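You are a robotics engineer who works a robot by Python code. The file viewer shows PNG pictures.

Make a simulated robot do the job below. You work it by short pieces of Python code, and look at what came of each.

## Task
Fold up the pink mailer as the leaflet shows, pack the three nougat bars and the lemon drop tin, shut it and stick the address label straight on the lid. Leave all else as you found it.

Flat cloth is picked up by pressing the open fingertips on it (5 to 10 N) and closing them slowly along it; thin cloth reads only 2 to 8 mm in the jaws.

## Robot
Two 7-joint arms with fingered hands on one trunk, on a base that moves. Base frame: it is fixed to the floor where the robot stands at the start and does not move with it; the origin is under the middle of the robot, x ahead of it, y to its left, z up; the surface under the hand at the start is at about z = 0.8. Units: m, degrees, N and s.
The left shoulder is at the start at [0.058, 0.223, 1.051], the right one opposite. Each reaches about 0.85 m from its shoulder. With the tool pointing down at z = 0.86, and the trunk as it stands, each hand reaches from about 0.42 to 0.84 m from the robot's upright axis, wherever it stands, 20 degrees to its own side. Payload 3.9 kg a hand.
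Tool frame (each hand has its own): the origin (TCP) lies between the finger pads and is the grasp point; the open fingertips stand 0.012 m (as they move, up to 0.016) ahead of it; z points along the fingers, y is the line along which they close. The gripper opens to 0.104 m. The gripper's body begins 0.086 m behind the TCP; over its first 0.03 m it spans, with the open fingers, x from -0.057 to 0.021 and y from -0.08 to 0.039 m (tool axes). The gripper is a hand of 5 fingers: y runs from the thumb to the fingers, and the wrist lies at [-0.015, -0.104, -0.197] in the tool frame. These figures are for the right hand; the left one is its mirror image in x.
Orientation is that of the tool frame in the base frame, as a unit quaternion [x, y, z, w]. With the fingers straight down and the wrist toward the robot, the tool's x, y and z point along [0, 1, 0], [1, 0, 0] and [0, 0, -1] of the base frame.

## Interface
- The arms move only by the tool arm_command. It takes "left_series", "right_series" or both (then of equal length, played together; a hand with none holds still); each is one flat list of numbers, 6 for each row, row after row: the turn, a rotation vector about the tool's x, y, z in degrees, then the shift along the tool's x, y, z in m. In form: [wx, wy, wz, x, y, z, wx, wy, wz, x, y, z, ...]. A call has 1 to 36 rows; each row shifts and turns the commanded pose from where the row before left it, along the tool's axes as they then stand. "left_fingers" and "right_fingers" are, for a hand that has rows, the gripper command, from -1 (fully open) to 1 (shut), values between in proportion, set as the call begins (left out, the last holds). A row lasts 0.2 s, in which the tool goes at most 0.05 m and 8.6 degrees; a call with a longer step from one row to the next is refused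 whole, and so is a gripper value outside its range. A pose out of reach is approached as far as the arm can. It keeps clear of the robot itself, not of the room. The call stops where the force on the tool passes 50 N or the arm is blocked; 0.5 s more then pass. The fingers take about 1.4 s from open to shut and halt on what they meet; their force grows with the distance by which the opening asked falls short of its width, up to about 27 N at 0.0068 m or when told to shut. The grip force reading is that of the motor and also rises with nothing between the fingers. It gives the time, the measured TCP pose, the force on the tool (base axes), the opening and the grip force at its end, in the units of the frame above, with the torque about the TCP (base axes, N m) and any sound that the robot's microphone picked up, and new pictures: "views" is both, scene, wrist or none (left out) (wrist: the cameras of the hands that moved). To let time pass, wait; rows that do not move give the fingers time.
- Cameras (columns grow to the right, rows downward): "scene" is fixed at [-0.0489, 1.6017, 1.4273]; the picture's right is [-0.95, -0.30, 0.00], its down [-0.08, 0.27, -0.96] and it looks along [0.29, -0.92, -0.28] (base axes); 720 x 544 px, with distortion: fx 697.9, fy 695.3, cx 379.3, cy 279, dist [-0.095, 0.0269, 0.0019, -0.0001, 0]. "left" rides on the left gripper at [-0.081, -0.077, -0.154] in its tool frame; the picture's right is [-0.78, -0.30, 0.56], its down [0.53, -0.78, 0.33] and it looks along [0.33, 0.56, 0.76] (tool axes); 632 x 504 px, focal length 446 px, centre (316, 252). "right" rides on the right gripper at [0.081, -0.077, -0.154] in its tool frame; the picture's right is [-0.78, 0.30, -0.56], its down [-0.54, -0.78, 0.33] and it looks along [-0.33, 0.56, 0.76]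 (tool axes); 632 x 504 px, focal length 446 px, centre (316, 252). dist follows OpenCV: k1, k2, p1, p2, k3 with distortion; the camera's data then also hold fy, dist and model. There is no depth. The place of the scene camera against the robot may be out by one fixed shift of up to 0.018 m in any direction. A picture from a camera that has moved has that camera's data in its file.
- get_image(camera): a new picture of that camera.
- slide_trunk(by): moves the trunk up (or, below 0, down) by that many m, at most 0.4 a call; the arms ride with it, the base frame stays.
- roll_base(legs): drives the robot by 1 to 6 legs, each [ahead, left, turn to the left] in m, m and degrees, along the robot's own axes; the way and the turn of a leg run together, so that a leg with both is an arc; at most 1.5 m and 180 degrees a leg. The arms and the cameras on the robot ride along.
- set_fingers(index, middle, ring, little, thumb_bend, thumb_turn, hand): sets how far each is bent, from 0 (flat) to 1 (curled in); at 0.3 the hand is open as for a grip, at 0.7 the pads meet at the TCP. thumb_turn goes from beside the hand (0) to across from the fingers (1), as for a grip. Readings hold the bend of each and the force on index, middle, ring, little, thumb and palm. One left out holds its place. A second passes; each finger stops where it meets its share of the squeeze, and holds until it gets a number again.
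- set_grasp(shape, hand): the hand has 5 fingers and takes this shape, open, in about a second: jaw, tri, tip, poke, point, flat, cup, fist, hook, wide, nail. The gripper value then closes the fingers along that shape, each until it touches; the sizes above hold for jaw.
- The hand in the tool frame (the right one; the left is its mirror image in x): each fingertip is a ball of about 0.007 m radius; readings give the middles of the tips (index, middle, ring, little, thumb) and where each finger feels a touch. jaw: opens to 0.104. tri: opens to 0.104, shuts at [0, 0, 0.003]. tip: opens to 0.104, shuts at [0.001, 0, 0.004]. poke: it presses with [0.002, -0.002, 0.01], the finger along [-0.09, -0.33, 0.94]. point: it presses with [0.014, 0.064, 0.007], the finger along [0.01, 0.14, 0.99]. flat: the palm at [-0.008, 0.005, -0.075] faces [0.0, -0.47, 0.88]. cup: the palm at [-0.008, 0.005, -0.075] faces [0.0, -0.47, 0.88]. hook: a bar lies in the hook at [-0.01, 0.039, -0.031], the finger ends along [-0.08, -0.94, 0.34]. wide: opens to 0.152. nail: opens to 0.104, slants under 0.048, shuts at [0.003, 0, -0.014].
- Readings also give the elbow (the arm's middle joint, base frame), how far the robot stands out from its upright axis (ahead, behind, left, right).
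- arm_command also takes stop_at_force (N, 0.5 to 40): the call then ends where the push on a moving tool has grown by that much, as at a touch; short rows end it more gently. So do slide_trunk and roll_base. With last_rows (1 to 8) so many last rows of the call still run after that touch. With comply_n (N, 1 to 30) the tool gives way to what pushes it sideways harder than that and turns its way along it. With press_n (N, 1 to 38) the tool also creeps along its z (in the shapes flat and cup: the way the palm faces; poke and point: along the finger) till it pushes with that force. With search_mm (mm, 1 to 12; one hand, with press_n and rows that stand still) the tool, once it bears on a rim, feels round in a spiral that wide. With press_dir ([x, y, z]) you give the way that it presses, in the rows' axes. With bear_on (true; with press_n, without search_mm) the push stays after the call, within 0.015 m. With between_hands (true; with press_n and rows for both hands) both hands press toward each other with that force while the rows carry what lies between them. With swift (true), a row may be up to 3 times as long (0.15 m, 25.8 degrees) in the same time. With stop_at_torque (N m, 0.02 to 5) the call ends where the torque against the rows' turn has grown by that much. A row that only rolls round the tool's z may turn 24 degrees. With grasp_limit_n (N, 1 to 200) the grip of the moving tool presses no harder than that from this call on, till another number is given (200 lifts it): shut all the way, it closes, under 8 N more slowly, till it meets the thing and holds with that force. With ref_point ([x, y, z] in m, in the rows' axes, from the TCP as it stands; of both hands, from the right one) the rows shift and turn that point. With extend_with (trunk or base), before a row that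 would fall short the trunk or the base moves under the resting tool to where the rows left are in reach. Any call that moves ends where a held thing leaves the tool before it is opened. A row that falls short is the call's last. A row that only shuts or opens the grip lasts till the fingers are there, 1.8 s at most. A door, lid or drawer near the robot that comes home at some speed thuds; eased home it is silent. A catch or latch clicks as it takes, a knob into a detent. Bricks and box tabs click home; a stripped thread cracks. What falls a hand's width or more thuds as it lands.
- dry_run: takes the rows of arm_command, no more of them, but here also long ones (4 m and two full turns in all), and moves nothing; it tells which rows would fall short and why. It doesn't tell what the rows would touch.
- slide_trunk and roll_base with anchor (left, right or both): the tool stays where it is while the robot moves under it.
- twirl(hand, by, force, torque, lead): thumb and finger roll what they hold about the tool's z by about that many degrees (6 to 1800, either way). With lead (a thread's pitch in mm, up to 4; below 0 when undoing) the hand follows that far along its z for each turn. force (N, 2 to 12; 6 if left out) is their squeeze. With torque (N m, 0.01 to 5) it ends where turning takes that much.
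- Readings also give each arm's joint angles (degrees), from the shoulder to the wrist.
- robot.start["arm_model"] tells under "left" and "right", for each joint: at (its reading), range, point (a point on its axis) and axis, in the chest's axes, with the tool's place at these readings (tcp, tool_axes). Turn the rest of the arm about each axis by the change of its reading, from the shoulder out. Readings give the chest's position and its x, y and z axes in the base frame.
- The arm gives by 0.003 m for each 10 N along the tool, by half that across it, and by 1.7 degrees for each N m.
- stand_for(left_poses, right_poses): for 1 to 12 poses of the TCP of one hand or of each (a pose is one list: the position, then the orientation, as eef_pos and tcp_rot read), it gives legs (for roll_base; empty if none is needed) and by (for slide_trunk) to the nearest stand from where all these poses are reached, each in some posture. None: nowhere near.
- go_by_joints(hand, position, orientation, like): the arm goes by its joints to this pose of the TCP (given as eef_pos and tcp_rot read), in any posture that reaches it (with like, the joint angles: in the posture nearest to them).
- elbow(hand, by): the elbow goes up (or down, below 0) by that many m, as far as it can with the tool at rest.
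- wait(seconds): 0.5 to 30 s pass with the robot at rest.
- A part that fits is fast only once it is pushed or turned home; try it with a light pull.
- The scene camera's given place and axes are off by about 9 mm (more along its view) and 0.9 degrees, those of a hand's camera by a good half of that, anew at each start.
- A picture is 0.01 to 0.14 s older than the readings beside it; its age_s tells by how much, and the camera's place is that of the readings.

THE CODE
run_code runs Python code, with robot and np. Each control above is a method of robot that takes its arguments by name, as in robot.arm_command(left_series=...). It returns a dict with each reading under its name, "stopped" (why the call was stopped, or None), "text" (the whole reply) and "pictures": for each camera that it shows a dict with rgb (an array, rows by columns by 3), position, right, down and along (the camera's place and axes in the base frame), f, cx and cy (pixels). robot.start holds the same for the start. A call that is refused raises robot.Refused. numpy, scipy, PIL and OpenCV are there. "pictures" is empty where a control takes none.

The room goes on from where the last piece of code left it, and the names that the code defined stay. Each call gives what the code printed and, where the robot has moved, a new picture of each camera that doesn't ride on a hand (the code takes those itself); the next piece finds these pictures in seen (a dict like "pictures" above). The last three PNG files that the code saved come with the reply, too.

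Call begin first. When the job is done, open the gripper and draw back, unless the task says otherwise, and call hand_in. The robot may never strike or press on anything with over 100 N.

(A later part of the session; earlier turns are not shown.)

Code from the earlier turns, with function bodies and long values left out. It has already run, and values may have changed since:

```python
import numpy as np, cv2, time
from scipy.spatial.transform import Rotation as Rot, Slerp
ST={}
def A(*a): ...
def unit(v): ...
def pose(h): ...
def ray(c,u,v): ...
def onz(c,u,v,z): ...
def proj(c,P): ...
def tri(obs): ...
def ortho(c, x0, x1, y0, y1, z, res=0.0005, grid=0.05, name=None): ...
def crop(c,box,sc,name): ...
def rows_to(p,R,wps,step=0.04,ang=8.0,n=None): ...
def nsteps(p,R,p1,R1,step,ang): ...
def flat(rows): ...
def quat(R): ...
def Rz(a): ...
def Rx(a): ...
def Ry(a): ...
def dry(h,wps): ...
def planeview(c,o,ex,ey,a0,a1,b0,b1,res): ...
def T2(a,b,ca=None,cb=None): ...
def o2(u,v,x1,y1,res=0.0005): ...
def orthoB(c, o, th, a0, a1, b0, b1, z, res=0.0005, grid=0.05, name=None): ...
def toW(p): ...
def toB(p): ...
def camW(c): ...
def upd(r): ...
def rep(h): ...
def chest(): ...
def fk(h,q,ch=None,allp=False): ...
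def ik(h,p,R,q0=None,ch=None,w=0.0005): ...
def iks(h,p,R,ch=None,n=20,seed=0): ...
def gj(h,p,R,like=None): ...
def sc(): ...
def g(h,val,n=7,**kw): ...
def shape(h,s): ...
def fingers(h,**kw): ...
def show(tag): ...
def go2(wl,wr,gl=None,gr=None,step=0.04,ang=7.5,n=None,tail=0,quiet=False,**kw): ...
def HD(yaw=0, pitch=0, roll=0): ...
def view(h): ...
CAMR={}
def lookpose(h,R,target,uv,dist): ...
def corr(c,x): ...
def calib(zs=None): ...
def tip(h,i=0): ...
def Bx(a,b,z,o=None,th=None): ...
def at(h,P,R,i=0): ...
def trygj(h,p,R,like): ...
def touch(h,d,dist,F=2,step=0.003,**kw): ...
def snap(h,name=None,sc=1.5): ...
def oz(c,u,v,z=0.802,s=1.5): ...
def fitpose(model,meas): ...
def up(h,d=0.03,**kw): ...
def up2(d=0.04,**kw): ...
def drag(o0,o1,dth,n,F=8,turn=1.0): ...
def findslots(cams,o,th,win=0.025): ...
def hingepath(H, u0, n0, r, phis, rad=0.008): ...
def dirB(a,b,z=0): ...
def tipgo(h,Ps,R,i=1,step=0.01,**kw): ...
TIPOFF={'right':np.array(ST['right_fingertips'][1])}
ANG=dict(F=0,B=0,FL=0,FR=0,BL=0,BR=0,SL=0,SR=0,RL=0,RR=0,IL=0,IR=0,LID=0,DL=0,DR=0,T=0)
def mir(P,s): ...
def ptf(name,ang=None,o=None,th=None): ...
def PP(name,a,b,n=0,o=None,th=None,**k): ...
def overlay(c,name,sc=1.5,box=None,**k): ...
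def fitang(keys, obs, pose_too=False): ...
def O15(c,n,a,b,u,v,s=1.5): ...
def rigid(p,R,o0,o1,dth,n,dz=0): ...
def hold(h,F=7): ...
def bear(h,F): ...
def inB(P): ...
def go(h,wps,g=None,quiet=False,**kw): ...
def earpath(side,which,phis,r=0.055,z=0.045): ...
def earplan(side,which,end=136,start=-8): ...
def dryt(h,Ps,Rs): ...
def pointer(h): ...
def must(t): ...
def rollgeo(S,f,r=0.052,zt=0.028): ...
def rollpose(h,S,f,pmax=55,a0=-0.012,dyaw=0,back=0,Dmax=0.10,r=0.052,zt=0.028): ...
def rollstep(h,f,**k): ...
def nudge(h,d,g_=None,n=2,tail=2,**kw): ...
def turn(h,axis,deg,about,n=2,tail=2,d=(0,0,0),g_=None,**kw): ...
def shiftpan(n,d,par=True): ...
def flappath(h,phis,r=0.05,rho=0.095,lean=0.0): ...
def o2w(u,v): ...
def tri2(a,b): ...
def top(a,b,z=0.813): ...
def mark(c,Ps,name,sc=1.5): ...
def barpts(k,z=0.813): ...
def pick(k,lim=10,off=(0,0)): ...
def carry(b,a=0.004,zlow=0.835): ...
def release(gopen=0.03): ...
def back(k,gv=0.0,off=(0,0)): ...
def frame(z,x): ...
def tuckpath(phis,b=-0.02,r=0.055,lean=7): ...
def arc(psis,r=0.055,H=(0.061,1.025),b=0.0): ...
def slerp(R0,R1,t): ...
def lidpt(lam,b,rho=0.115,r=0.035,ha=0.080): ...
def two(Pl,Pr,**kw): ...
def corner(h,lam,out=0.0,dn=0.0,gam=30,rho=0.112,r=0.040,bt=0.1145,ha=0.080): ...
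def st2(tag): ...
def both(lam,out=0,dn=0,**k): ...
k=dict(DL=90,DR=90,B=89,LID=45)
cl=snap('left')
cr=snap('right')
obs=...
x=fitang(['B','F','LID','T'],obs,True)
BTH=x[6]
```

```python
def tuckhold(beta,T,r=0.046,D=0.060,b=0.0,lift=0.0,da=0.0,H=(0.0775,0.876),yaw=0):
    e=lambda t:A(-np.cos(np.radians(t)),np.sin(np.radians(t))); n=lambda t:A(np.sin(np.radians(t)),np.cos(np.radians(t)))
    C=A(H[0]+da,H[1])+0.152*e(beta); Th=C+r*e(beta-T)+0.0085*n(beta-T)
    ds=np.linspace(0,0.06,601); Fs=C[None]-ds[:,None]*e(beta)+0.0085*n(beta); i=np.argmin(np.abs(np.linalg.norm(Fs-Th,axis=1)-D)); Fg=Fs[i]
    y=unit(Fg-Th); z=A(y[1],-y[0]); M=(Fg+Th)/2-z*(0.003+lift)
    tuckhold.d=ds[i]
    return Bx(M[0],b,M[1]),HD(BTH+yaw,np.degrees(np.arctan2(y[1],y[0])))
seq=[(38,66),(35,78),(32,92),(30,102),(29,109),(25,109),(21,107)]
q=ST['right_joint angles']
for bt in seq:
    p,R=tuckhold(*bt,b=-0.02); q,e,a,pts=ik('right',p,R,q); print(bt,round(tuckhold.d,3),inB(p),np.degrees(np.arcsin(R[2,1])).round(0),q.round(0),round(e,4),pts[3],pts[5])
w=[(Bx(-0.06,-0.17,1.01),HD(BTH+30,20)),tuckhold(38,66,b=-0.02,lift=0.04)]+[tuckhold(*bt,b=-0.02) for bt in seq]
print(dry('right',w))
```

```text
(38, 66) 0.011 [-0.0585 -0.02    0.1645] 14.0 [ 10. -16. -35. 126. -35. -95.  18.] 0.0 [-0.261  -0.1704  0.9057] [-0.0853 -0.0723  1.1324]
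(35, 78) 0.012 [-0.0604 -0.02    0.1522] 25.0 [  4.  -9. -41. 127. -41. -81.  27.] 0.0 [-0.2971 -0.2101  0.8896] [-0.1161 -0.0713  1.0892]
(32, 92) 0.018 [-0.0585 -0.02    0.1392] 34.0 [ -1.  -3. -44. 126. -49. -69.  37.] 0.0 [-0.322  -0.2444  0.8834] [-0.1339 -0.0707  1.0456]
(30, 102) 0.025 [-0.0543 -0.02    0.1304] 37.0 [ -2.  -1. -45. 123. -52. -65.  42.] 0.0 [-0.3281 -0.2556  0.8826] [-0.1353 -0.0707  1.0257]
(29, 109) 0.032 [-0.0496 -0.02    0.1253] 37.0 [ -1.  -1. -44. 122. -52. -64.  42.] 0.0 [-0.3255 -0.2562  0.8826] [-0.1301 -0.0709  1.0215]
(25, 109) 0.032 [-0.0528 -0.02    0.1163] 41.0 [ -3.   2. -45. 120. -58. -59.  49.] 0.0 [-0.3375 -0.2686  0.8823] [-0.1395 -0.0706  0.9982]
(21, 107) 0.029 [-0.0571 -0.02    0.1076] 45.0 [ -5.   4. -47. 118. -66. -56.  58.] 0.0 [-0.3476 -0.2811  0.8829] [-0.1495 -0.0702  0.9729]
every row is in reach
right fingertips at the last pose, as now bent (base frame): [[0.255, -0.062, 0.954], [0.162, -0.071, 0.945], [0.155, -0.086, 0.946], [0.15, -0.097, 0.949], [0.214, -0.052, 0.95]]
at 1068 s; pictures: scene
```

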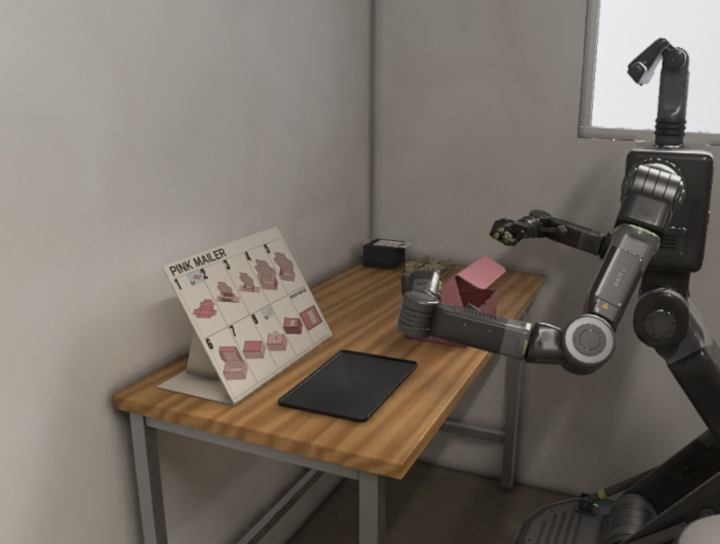

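```python
shape('right','tri')
w=[(Bx(-0.05,-0.2,1.01),HD(BTH+40,25)),(Bx(-0.06,-0.08,1.02),HD(BTH+10,15)),tuckhold(38,66,lift=0.035)]
t=dry('right',w+[tuckhold(*bt) for bt in seq]); print(t); must(t)
go('right',w,g=0.1,step=0.02,ang=6,tail=2)
print(ST['right_joint angles'],ST['right_fingertips'])
Rv=HD(BTH-100,58)
pv=lookpose('left',Rv,Bx(-0.07,0.1,0.9),(470,260),0.2); print(inB(pv),inB(pv+Rv@CAMR['left'][0]),inB(pv+Rv@TIPOFF['left']))
print(dry('left',[(pv,Rv)]).split('\n')[0])
cr=snap('right'); overlay(cr,'r.png');cl=snap('left'); overlay(cl,'l.png')
```

```text
every row is in reach
right fingertips at the last pose, as now bent (base frame): [[0.257, -0.046, 0.949], [0.254, -0.064, 0.948], [0.164, -0.067, 0.943], [0.157, -0.077, 0.947], [0.173, -0.043, 0.866]]
right p [ 0.0569 -0.0405  1.    ] z [ 0.23 -0.01 -0.97] y [ 0.97 -0.04  0.23] F [0.34 0.54 1.  ] gap 0.0453 ff [0.0, 0.1, 0.0, 0.0, 0.0, 0.0] elb [-0.14 -0.24  0.94] stop: None
[33.2, -2.4, -50.7, 125.1, -18.7, -115.4, 42.6] [[0.0093, 0.0294, 0.0043], [-0.0088, 0.0299, 0.0035], [-0.0247, -0.0068, -0.0567], [-0.0374, -0.008, -0.0614], [-0.0002, -0.0309, 0.0032]]
[0.0003 0.1136 0.107 ] [-0.0501  0.2974  0.1247] [-0.0198  0.0832  0.1602]
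every row is in reach
at 1073 s; pictures: scene, r.png, l.png
```

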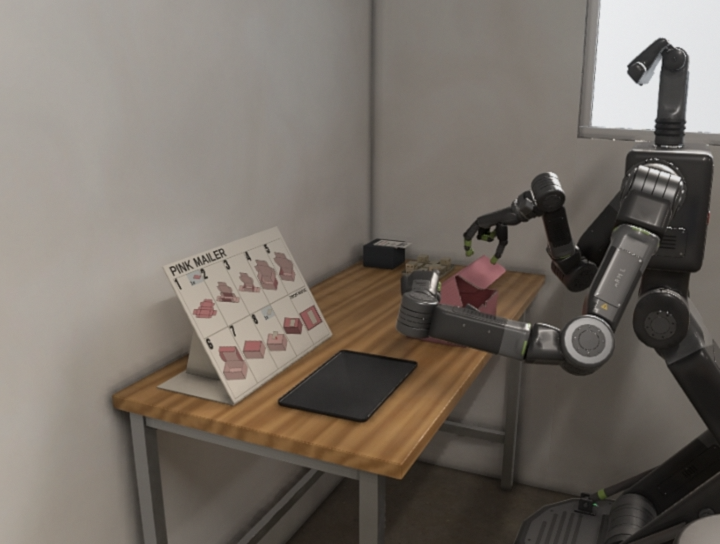

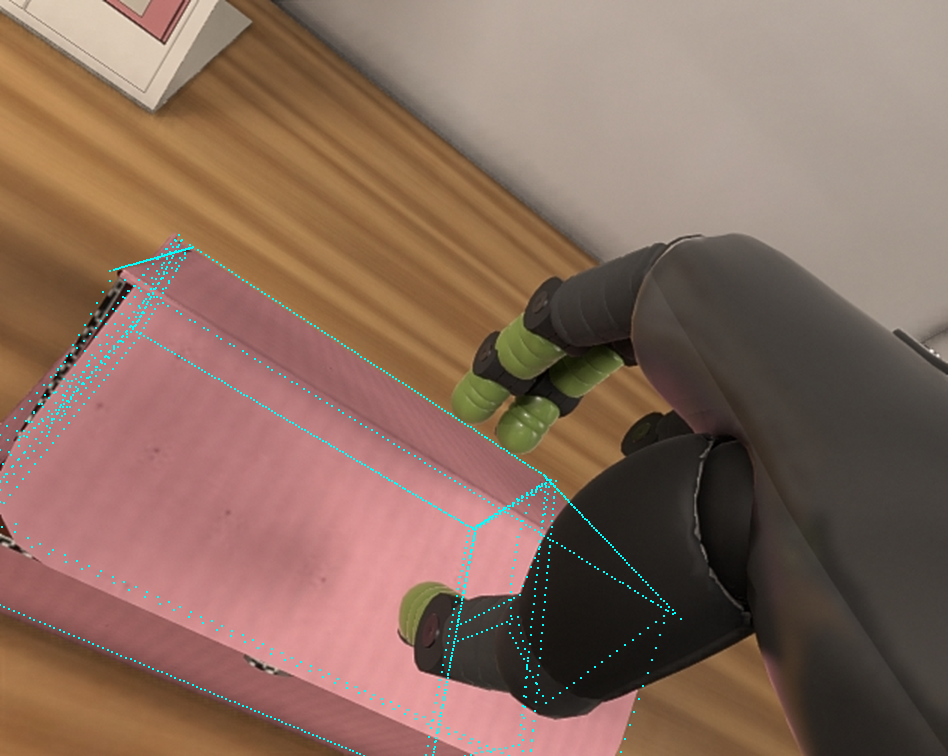

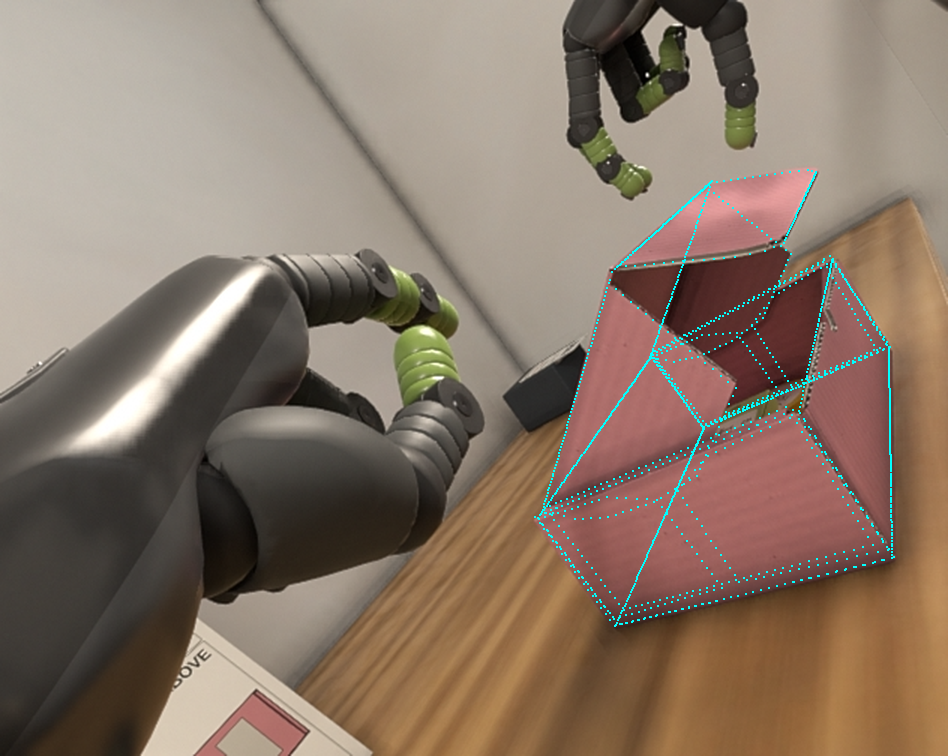

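```python
p,R=pose('left'); print(inB(cl['position']))
R2=HD(BTH-76,56); cam=Bx(-0.078,0.36,0.965); p2=cam-R2@CAMR['left'][0]
print(inB(p2+R2@TIPOFF['left'])); must(dry('left',[(p2,R2)])); go('left',(p2,R2),step=0.02)
def tk(*bt,**k):
    r=go('right',tuckhold(*bt,**k),step=0.004,ang=2.5,quiet=True,tail=1)
    print(bt,ST['right_ft_force'],np.array(ST['right_finger forces'])[[0,1,4]],'th',inB(tip('right',4)),'ix',inB(tip('right',0)),[l for l in ST['text'].split('\n') if 'heard' in l or 'short' in l])
for bt in seq[:4]: tk(*bt)
k=dict(LID=61,T=102)
cl=snap('left'); overlay(cl,'l.png',**k); cr=snap('right'); overlay(cr,'r.png',**k)
```

```text
[-0.1715  0.402   0.1884]
[0.0371 0.1756 0.1922]
left p [0.1749 0.1678 0.9447] z [ 0.18 -0.81 -0.56] y [ 0.12 -0.54  0.83] F [ 0.22 -1.08  0.3 ] gap 0.0961 ff [0.0, 0.0, 0.0, 0.0, 0.0, 0.1] elb [-0.16  0.32  0.98] stop: None
(38, 66) [-0.62 -0.77  1.4 ] [0.1 0.3 0.7] th [-0.0874  0.0001  0.1535] ix [-0.0259  0.009   0.1671] []
(35, 78) [-0.2  -0.02  0.8 ] [0.1 0.1 0.7] th [-0.0885  0.0004  0.1382] ix [-0.0318  0.0094  0.1628] []
(32, 92) [-0.4  -0.95  1.9 ] [0.  0.  2.6] th [-0.0857  0.0008  0.1187] ix [-0.033   0.0097  0.1536] []
(30, 102) [-1.61  0.93  2.  ] [0.2 0.2 2.5] th [-0.0754 -0.0007  0.1065] ix [-0.025   0.0082  0.1446] []
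at 1082 s; pictures: scene, l.png, r.png
```

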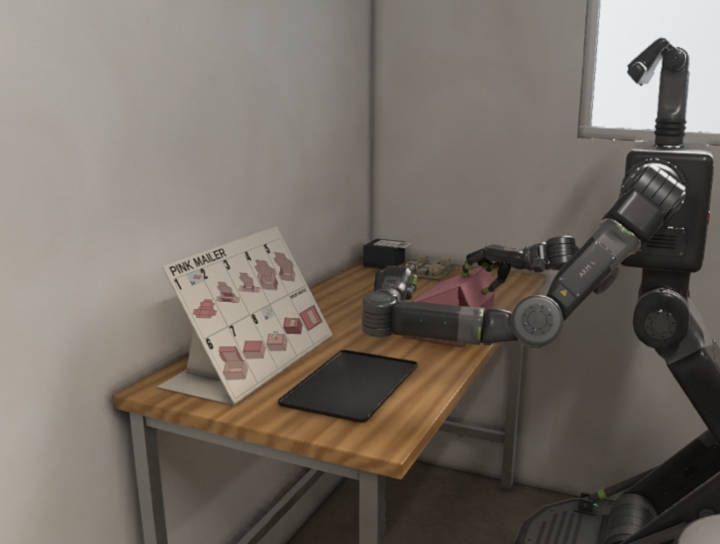

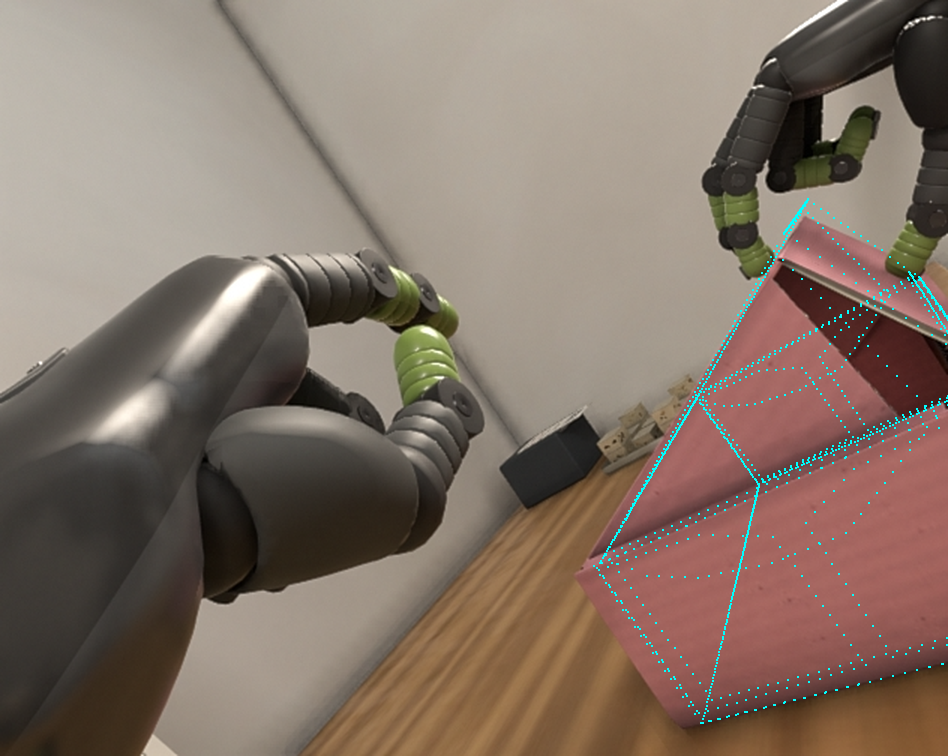

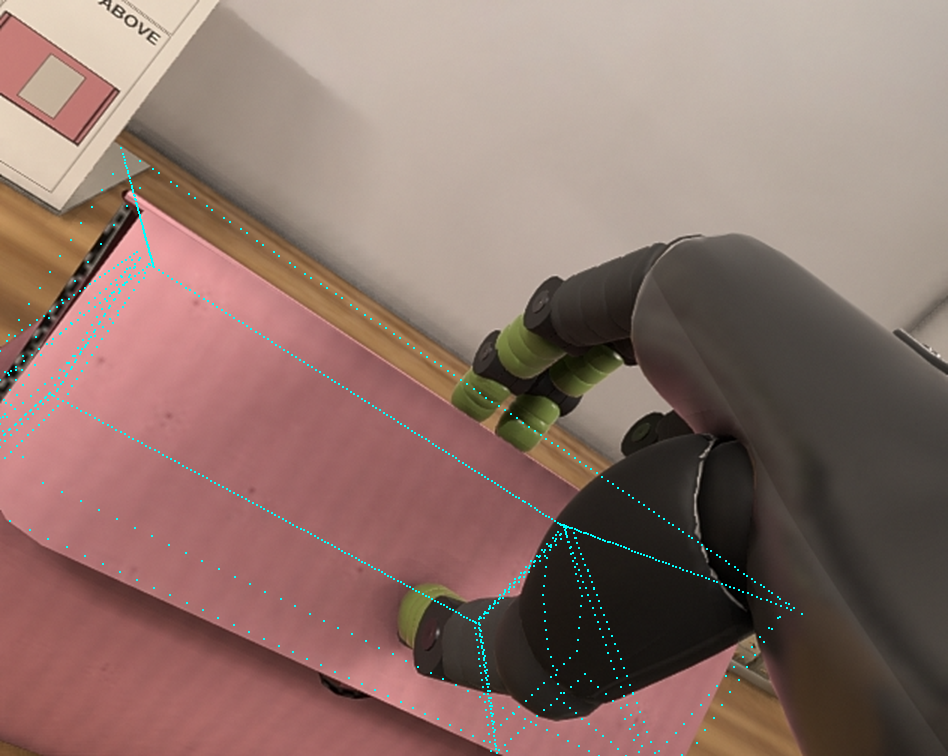

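```python
R2=HD(BTH-100,58); cam=Bx(-0.065,0.37,0.945); p2=cam-R2@CAMR['left'][0]
print(inB(p2+R2@TIPOFF['left'])); must(dry('left',[(p2,R2)])); go('left',(p2,R2),step=0.02,tail=2)
cl=snap('left'); overlay(cl,'l.png',**k); rep('right')
```

```text
[-0.0347  0.1559  0.1794]
left p [0.1132 0.1434 0.9273] z [-0.17 -0.83 -0.53] y [-0.1  -0.52  0.85] F [-0.72  0.12  0.2 ] gap 0.0961 ff [0.0, 0.1, 0.0, 0.0, 0.0, 0.0] elb [-0.12  0.3   0.99] stop: None
right p [ 0.0707 -0.0433  0.93  ] z [ 0.61 -0.02 -0.8 ] y [ 0.8  -0.02  0.61] F [-1.87  0.5   0.4 ] gap 0.0461 ff [0.2, 0.2, 0.1, 0.0, 2.2, 0.0] elb [-0.19 -0.33  0.92] stop: None
at 1084 s; pictures: scene, l.png
```

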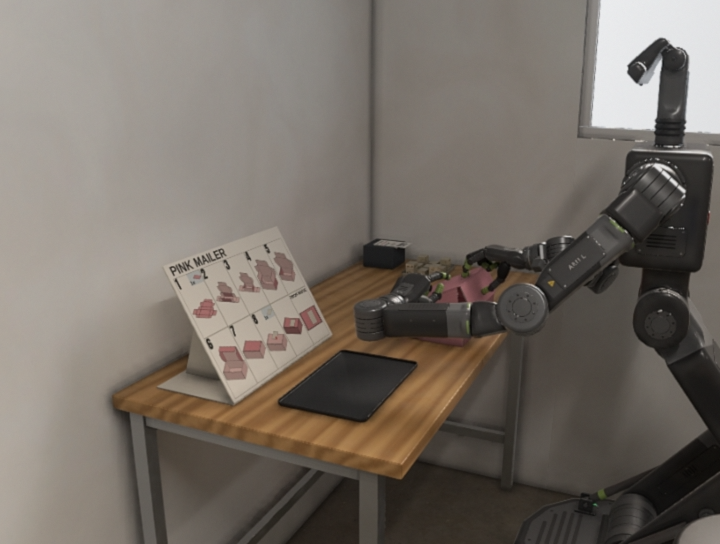

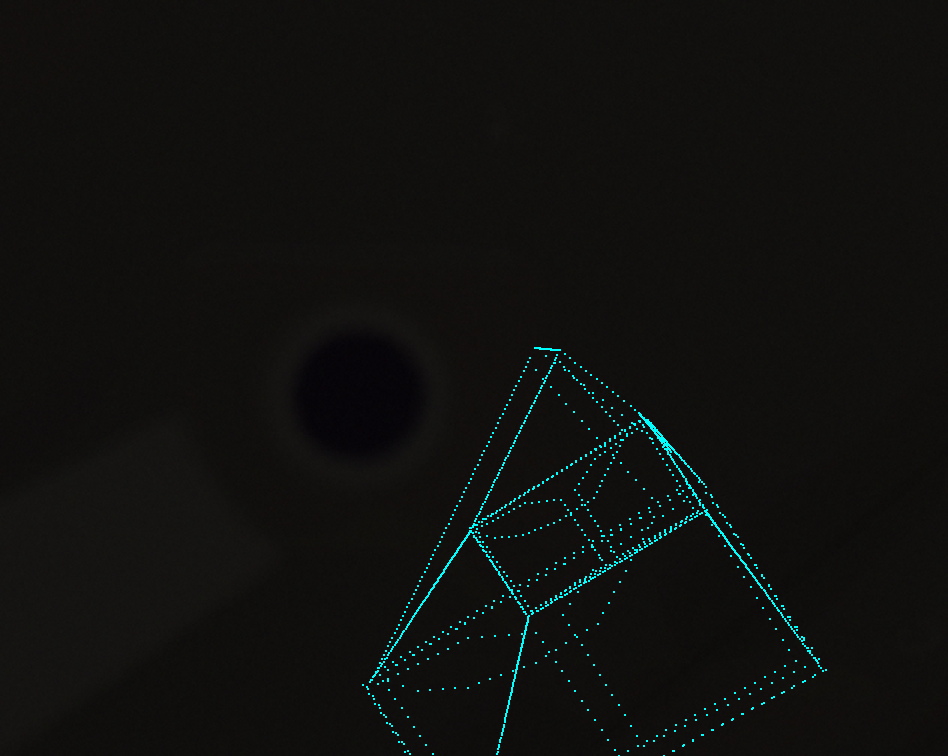

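```python
print(ST['left_joint angles'])
R2=HD(BTH-80,58); cam=Bx(-0.125,0.39,0.95); p2=cam-R2@CAMR['left'][0]
print(inB(p2+R2@TIPOFF['left'])); must(dry('left',[(p2,R2)])); go('left',(p2,R2),step=0.02,tail=2); print(ST['left_joint angles'])
cl=snap('left'); overlay(cl,'l.png',**k); rep('right')
```

```text
[40.3, 23.5, -10.5, 45.7, 118.0, -111.3, -93.4]
[-0.0233  0.1992  0.1844]
left p [0.1153 0.19   0.9313] z [ 0.12 -0.84 -0.53] y [ 0.07 -0.53  0.85] F [-0.02  0.2   0.7 ] gap 0.0961 ff [0.0, 0.0, 0.0, 0.0, 0.0, 0.0] elb [-0.2   0.34  0.96] stop: None
[25.0, 30.5, -0.9, 64.7, 122.9, -94.1, -88.4]
right p [ 0.0699 -0.0433  0.9304] z [ 0.61 -0.02 -0.8 ] y [ 0.79 -0.02  0.61] F [-1.63  0.22  2.9 ] gap 0.0471 ff [0.1, 0.2, 0.1, 0.0, 2.4, 0.0] elb [-0.19 -0.33  0.92] stop: None
at 1085 s; pictures: scene, l.png
```

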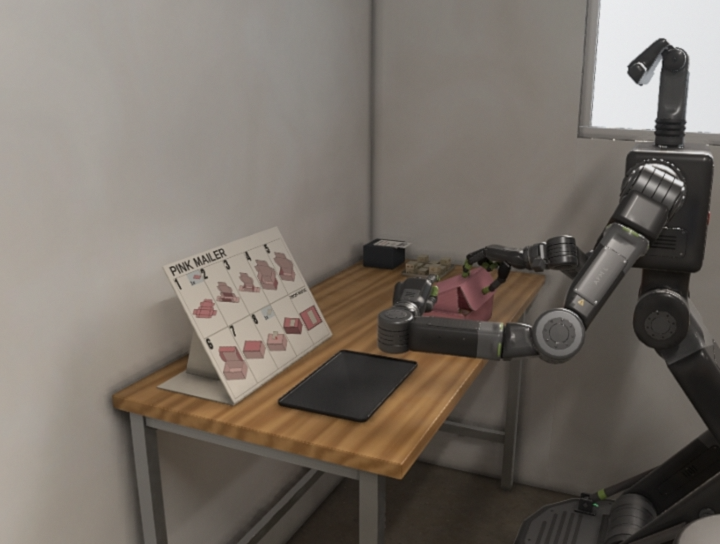

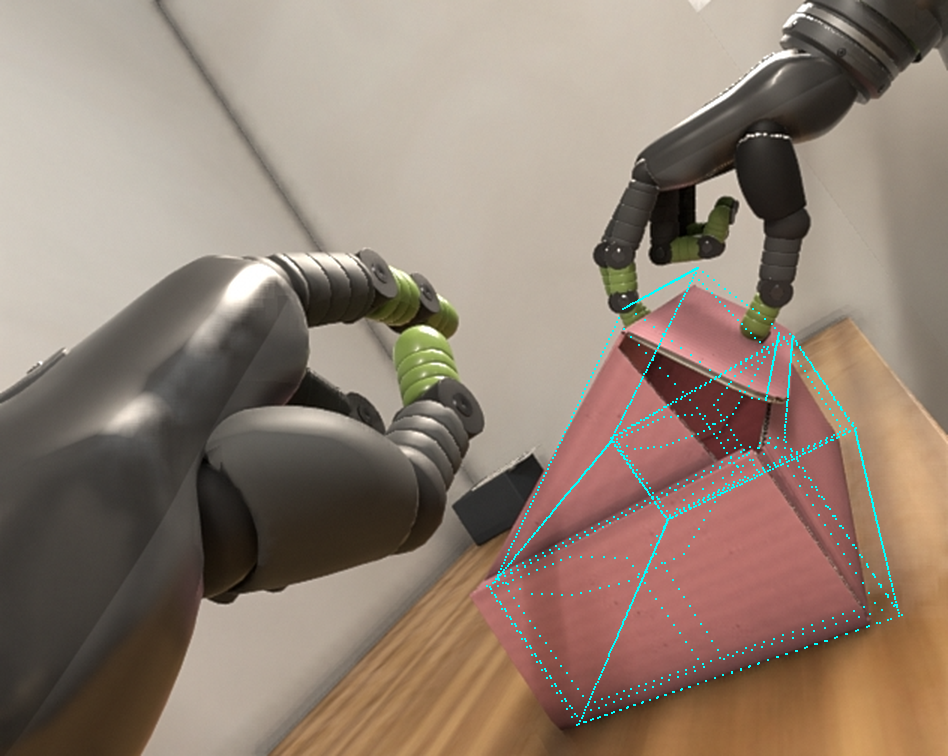

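```python
obs=[O15(cl,'SL',-0.077,0.122,868,623),O15(cl,'SL',0.077,0.122,563,727),O15(cl,'SL',0.077,0.201,472,596),O15(cl,'SL',-0.077,0.201,756,450),
 O15(cl,'LID',0.305,0.114,621,333),O15(cl,'LID',0.305,-0.114,694,285),O15(cl,'T',0.374,0.09,785,402),O15(cl,'T',0.374,-0.09,790,330),O15(cl,'LID',0.153,0.114,487,581),
 O15(cr,'LID',0.305,0.114,125,193),O15(cr,'T',0.374,0.09,45,546)]
x=fitang(['B','LID','T'],obs,True)
ANG.update(B=x[0],LID=x[1],T=x[2]); BO=x[3:5]/1000; BTH=x[5]
for n,a in (('LID',0.153),('LID',0.305),('T',0.374),('F',-0.153)): print(n,inB(PP(n,a,0)))
print([inB(tip('right',i)) for i in (0,1,4)])
overlay(cl,'l.png')
```

```text
{'B': np.float64(91.0), 'LID': np.float64(63.2), 'T': np.float64(86.7)} [136.3718 -48.3232  -0.6554] res [ 1.2 -3.4 -1.8  0.5 -0.1 -2.7 -2.9 -1.5  7.5 -0.9  2.1  0.2  3.4 -3.5 -0.5  2.3 -2.1  3.2  2.1  4.2 -1.9 -8.7]
LID [0.0746 0.     0.077 ]
LID [-0.0622 -0.      0.1432]
T [-0.0958 -0.      0.0829]
F [-0.078  0.     0.077]
[array([-0.0393,  0.0129,  0.1451]), array([-0.0388, -0.0055,  0.1451]), array([-0.0902,  0.0051,  0.1075])]
at 1085 s; pictures: l.png
```

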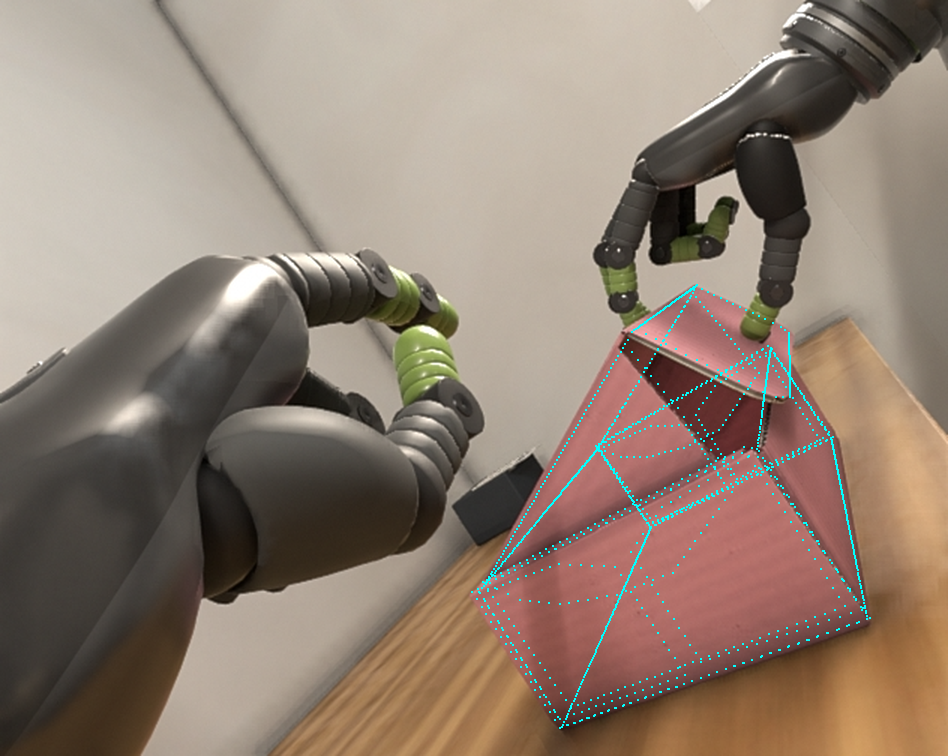

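```python
p,R=pose('left')
go('left',(p+A(0,0.03,0.03),R),step=0.02)
shape('left','jaw'); print(ST['left_fingertips'])
Rk=HD(BTH-62,0); off=np.array(ST['left_fingertips'][0])
PI=Bx(0.098,0.04,0.855); pk=PI-Rk@off
w=[(pk+dirB(-0.02,0.08,0.10),HD(BTH-68,22)),(pk+A(0,0,0.07),Rk),(pk,Rk)]
t=dry('left',w); print(t); must(t)
go('left',w[:2],step=0.02,ang=6)
go('left',w[2],step=0.006,stop_at_force=2)
print([inB(tip('left',i)) for i in range(5)])
cl=snap('left'); overlay(cl,'l.png')
```

```text
left p [0.1134 0.219  0.9633] z [ 0.12 -0.84 -0.53] y [ 0.07 -0.53  0.85] F [-0.99 -0.11 -0.4 ] gap 0.0961 ff [0.0, 0.0, 0.1, 0.0, 0.1, 0.0] elb [-0.19  0.35  0.97] stop: None
[[-0.0055, 0.0571, 0.0028], [0.011, 0.0549, 0.0044], [0.0281, 0.0546, 0.0017], [0.0419, 0.0491, -0.016], [-0.0015, -0.0533, 0.004]]
every row is in reach
left fingertips at the last pose, as now bent (base frame): [[0.385, -0.036, 0.854], [0.4, -0.028, 0.853], [0.417, -0.023, 0.856], [0.427, -0.013, 0.873], [0.348, 0.073, 0.854]]
left p [0.2151 0.0434 0.927 ] z [ 0.  0. -1.] y [ 0.46 -0.89  0.  ] F [-0.18 -0.22  1.  ] gap 0.1036 ff [0.1, 0.0, 0.1, 0.0, 0.0, 0.0] elb [-0.07  0.29  1.04] stop: None
left p [0.214  0.0446 0.8577] z [ 0. -0. -1.] y [ 0.46 -0.89  0.  ] F [ 1.05 -0.39 -0.2 ] gap 0.1036 ff [0.1, 0.0, 0.1, 0.0, 0.0, 0.1] elb [-0.09  0.28  1.01] stop: None
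[array([0.0985, 0.0393, 0.0537]), array([0.1138, 0.0475, 0.0525]), array([0.1289, 0.0543, 0.0574]), array([0.1385, 0.0666, 0.0735]), array([0.0477, 0.1468, 0.0557])]
at 1094 s; pictures: scene, l.png
```

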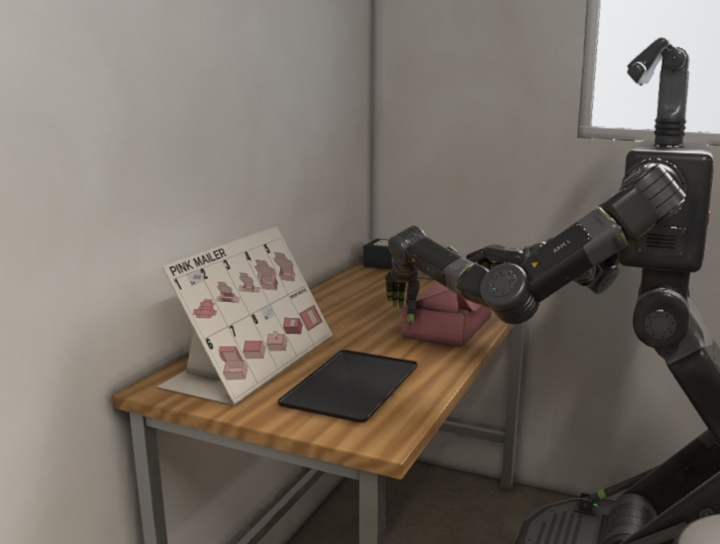

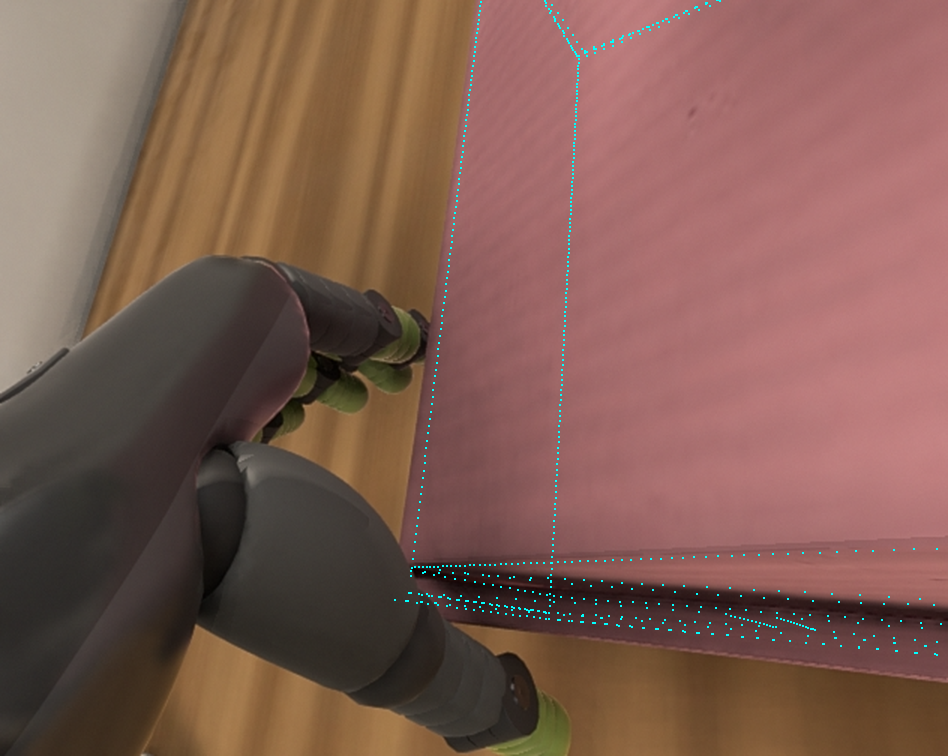

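```python
for i in range(6):
    d=0.006 if i==0 else 0.002
    r=upd(robot.arm_command(left_series=flat([[0,0,0]+list(pose('left')[1].T@dirB(-d,0,0)),[0]*6])))
    print(inB(tip('left',0)),ST['left_finger forces'],ST['right_finger forces'])
    if ST['left_finger forces'][0]>0.3: break
cr=snap('right'); overlay(cr,'r.png')
```

```text
[0.0922 0.0404 0.0528] [0.0, 0.0, 0.0, 0.0, 0.1, 0.0] [0.1, 0.3, 0.1, 0.1, 1.9, 0.1]
[0.0912 0.0379 0.0539] [0.5, 0.0, 0.0, 0.0, 0.0, 0.0] [0.1, 0.2, 0.0, 0.0, 2.0, 0.0]
at 1096 s; pictures: scene, r.png
```

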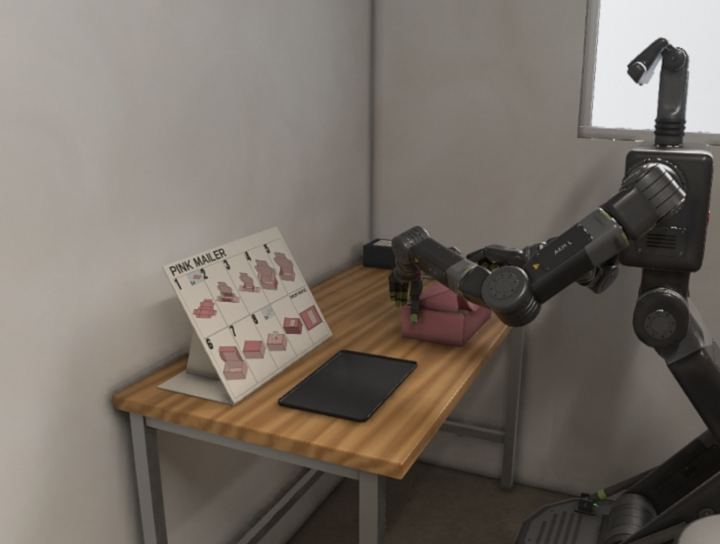

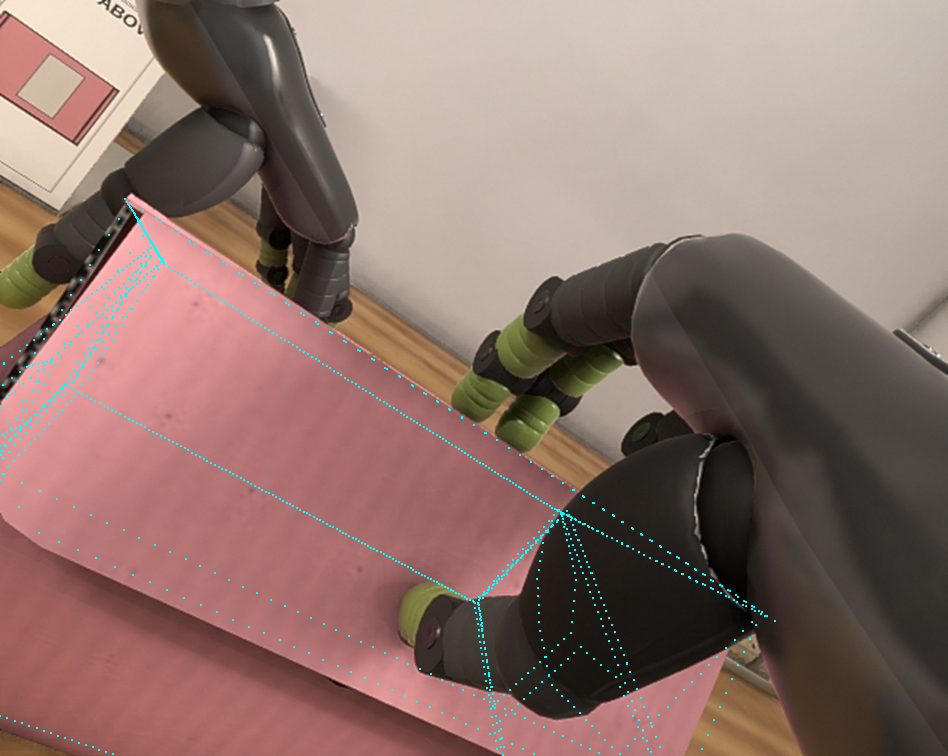

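```python
def rstep(da,dz,rot=0,g_=None):
    th=tip('right',4); p,R=pose('right')
    Q=Rot.from_rotvec(dirB(0,-1,0)*np.radians(rot)).as_matrix()
    dp=(th+Q@(p-th)-p)+dirB(da,0,dz)
    row=list(np.degrees(Rot.from_matrix(R.T@Q@R).as_rotvec()))+list(R.T@dp)
    a=dict(right_series=flat([row,[0]*6,[0]*6]))
    if g_ is not None: a['right_fingers']=g_
    r=upd(robot.arm_command(**a))
    print('th',inB(tip('right',4)),'ix',inB(tip('right',0)),ST['right_ft_force'],np.array(ST['right_finger forces'])[[0,1,4]],'back',ST['left_finger forces'][0],[l for l in ST['text'].split('\n') if 'heard' in l or 'short' in l],r['stopped'] or '')
for i in range(4):
    rstep(0.0042,0.0)
    if ST['right_finger forces'][4]>5: break
cr=snap('right'); overlay(cr,'r.png',T=106,LID=63.5)
s=sc(); crop(s,(380,220,540,370),5,'o0.png')
```

```text
th [-0.0869  0.0039  0.1071] ix [-0.0348  0.0124  0.1449] [-1.98 -0.32  2.1 ] [0.  0.1 2.3] back 0.5 [] 
th [-0.0819  0.0031  0.1063] ix [-0.0311  0.0109  0.144 ] [-3.84  0.18  0.5 ] [0.1 0.  3.3] back 2.6 [] 
th [-0.0777  0.0033  0.1088] ix [-0.0272  0.0117  0.1448] [-4.    0.67  1.7 ] [0.1 0.1 3.3] back 2.2 [] 
th [-0.0734  0.0026  0.1086] ix [-0.0235  0.0106  0.1454] [-3.37 -0.47  1.  ] [0.1 0.1 3.6] back 2.0 []
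at 1099 s; pictures: scene, r.png, o0.png
```

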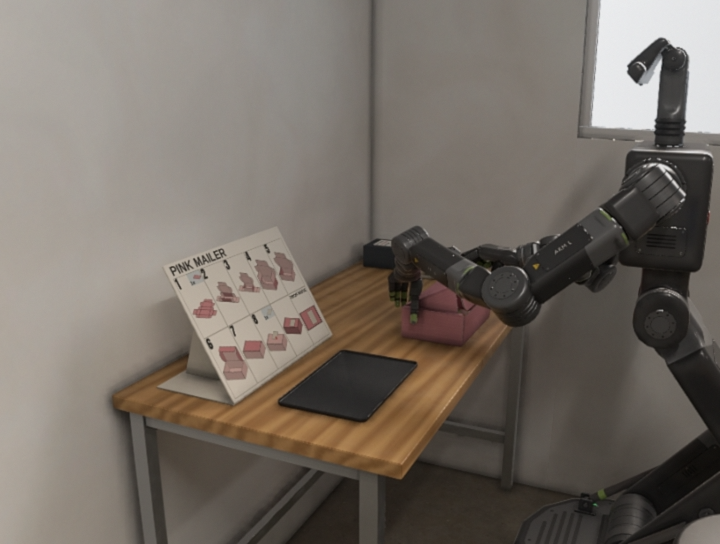

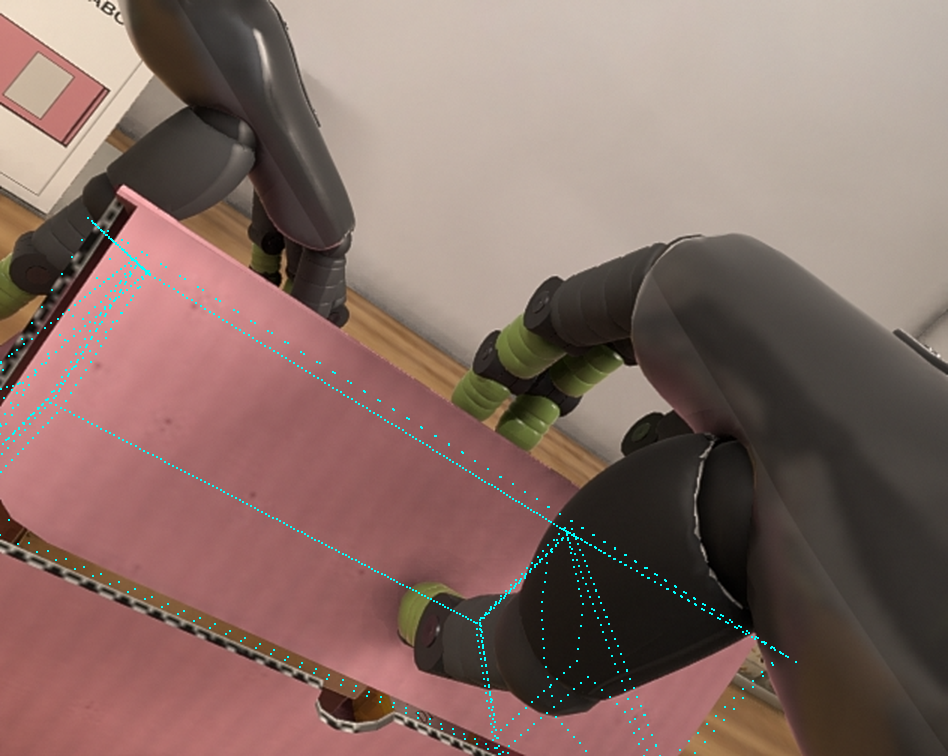

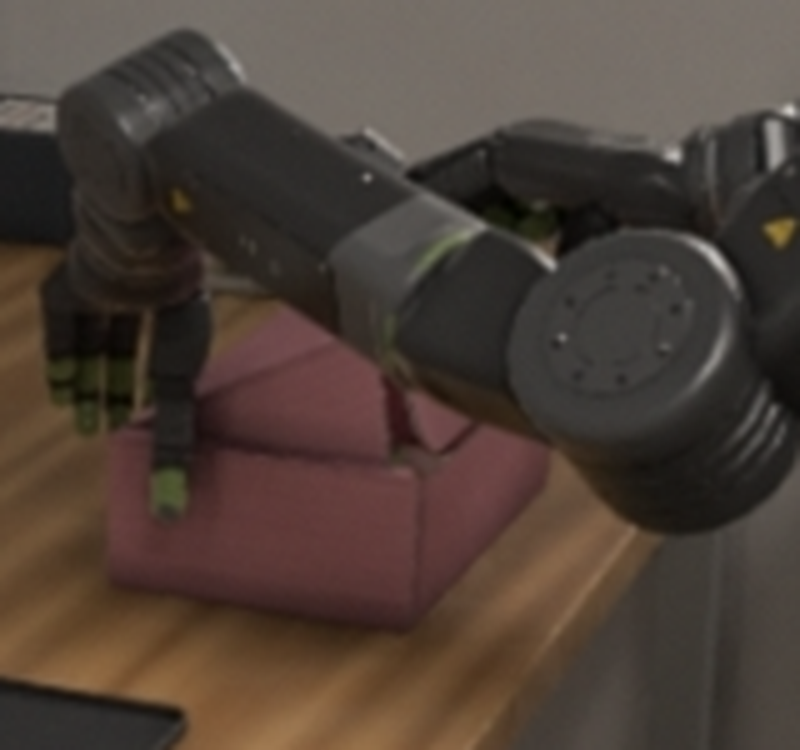

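```python
def ray(c,u,v,s=1.5):
    u=u/s-0.5+0.5/s; v=v/s-0.5+0.5/s
    return unit(np.array(c['along'])+np.array(c['right'])*(u-c['cx'])/c['f']+np.array(c['down'])*(v-c['cy'])/c['f'])
def hitb(c,u,v,b):
    o=inB(c['position']); d=inB(np.array(c['position'])+ray(c,u,v))-o; return o+d*(b-o[1])/d[1]
def hitz(c,u,v,z):
    o=inB(c['position']); d=inB(np.array(c['position'])+ray(c,u,v))-o; return o+d*(z-o[2])/d[2]
print('cam',inB(cr['position']))
print('crease corner',hitb(cr,122,188,0.116))
print('wall top',hitz(cr,100,590,0.076),hitz(cr,300,681,0.076),hitz(cr,450,745,0.076),'notch',hitz(cr,356,704,0.076))
for z in (0.078,0.082,0.086): print('tip',hitz(cr,45,540,z),hitz(cr,200,607,z),hitz(cr,420,707,z))
```

```text
cam [-0.2014  0.0847  0.202 ]
crease corner [-0.0399  0.116   0.1433]
wall top [-0.0797  0.0724  0.076 ] [-0.0811  0.0212  0.076 ] [-0.081  -0.0257  0.076 ] notch [-0.0808  0.0048  0.076 ]
tip [-0.0751  0.0876  0.078 ] [-0.0746  0.0509  0.078 ] [-0.0752 -0.0143  0.078 ]
tip [-0.0792  0.0875  0.082 ] [-0.0787  0.052   0.082 ] [-0.0793 -0.0111  0.082 ]
tip [-0.0833  0.0874  0.086 ] [-0.0828  0.0531  0.086 ] [-0.0834 -0.0079  0.086 ]
at 1099 s; pictures: none, as the robot has not moved
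```

```python
o=inB(cr['position'])[[0,2]]
def r2(u,v):
    d=inB(np.array(cr['position'])+ray(cr,u,v))-inB(cr['position']); return unit(d[[0,2]])
for uv in ((200,243),(400,370),(560,478)):
    d=r2(*uv); ts=np.linspace(0.1,0.25,1501); P=o+ts[:,None]*d; i=np.argmin(np.abs(np.linalg.norm(P-A(0.081,0.076),axis=1)-0.1535)); C=P[i]; print('crease',C)
for uv in ((45,540),(200,607),(420,707)):
    d=r2(*uv); P=o+ts[:,None]*d; m=np.abs(np.linalg.norm(P-C,axis=1)-0.0705); i=np.argmin(m+(ts>0.2)); print('tip',P[i],m[i])
    th=inB(tip('right',4))[[0,2]]; u_=unit(P[i]-C); print('thumb dist',(th-C)@A(u_[1],-u_[0]))
```

```text
crease [-0.0546  0.1479]
crease [-0.0543  0.1485]
crease [-0.0546  0.1479]
tip [-0.0789  0.0817] 8.576515498473491e-06
thumb dist 0.0041623012009331445
tip [-0.1206  0.123 ] 3.046761534286624e-06
thumb dist -0.03007537771504514
tip [-0.1203  0.1223] 6.30963204219237e-06
thumb dist -0.029778926159673872
at 1099 s; pictures: none, as the robot has not moved
```

```python
rstep(0.0022,0.0)
for i in range(3):
    rstep(0.0,-0.004)
    if max(ST['right_finger forces'])>5: break
cr=snap('right','r.png')
```

```text
th [-0.0727  0.0024  0.106 ] ix [-0.0214  0.0101  0.1435] [-3.41 -0.98  1.  ] [0. 0. 3.] back 1.3 [] 
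th [-0.0704  0.0039  0.1052] ix [-0.0205  0.0103  0.1429] [-3.47  0.42  2.  ] [0.  0.  3.3] back 2.4 [] 
th [-0.0716  0.0023  0.0998] ix [-0.0203  0.0106  0.1369] [-2.04  0.28  1.6 ] [0.  0.1 2.3] back 1.8 [] 
th [-0.073   0.0024  0.0963] ix [-0.0218  0.0109  0.1334] [-2.03  1.08  1.4 ] [0.  0.2 3.1] back 2.8 []
at 1103 s; pictures: scene, r.png
```

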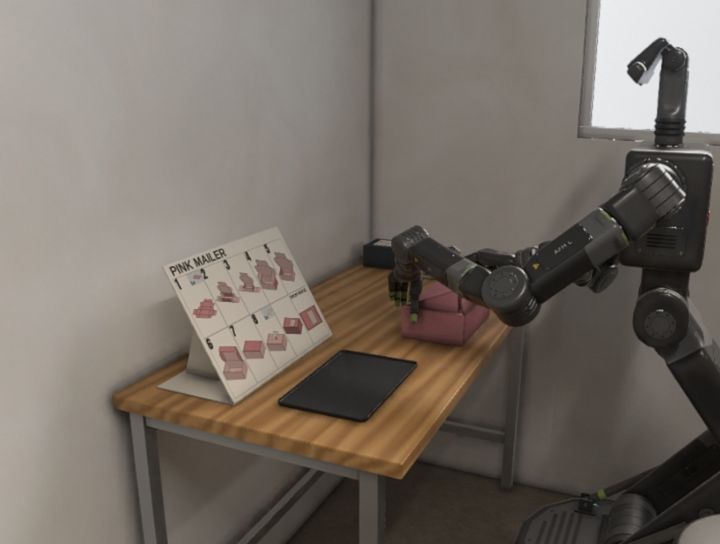

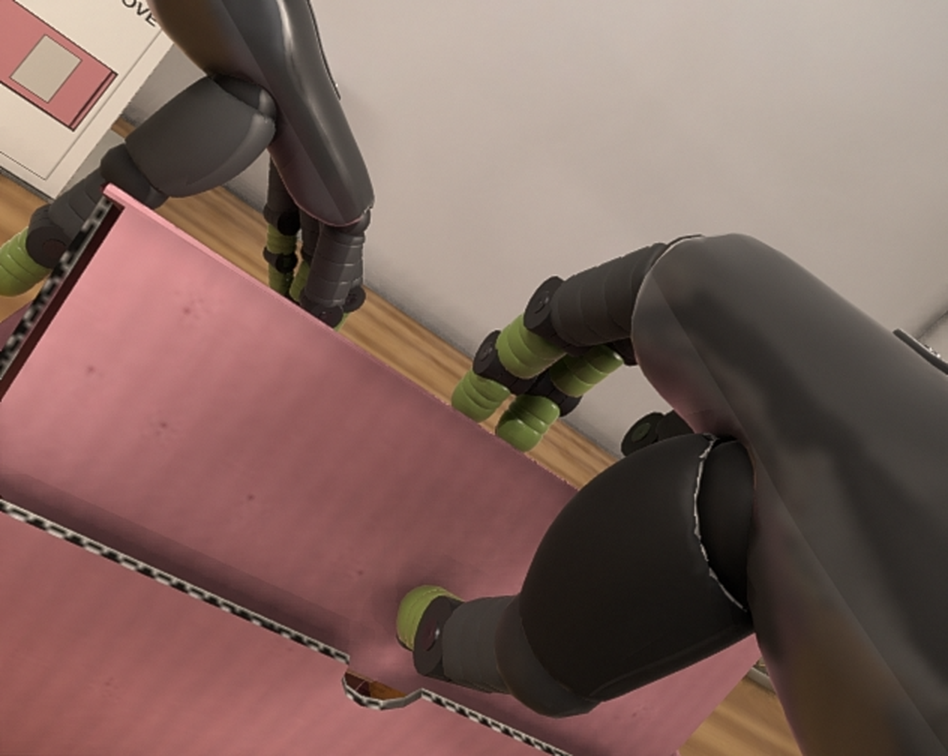

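```python
rstep(-0.001,-0.004); rstep(-0.0015,-0.004)
cr=snap('right','o0.png')
rstep(-0.005,0.0); rstep(-0.006,0.0); rstep(-0.006,0.0)
cr=snap('right','r.png')
```

```text
th [-0.0729  0.0021  0.0922] ix [-0.0225  0.0108  0.1288] [-1.82  1.01  0.9 ] [0.4 0.7 2.8] back 3.2 [] 
th [-0.0749  0.0025  0.0888] ix [-0.0246  0.0095  0.1258] [-2.13  0.17  1.9 ] [1.1 1.2 2.4] back 3.6 [] 
th [-0.0782  0.0019  0.0879] ix [-0.0279  0.0099  0.1237] [ 0.35 -0.46  1.8 ] [1.3 1.9 1.9] back 0.4 [] 
th [-0.0826  0.0021  0.0883] ix [-0.034   0.0101  0.1248] [ 3.22 -0.05  2.4 ] [1.3 1.4 0. ] back 0.0 [] 
th [-0.0877  0.0036  0.0867] ix [-0.0395  0.011   0.1234] [2.1  0.13 1.4 ] [1.  1.2 0. ] back 0.1 []
at 1109 s; pictures: scene, o0.png, r.png
```

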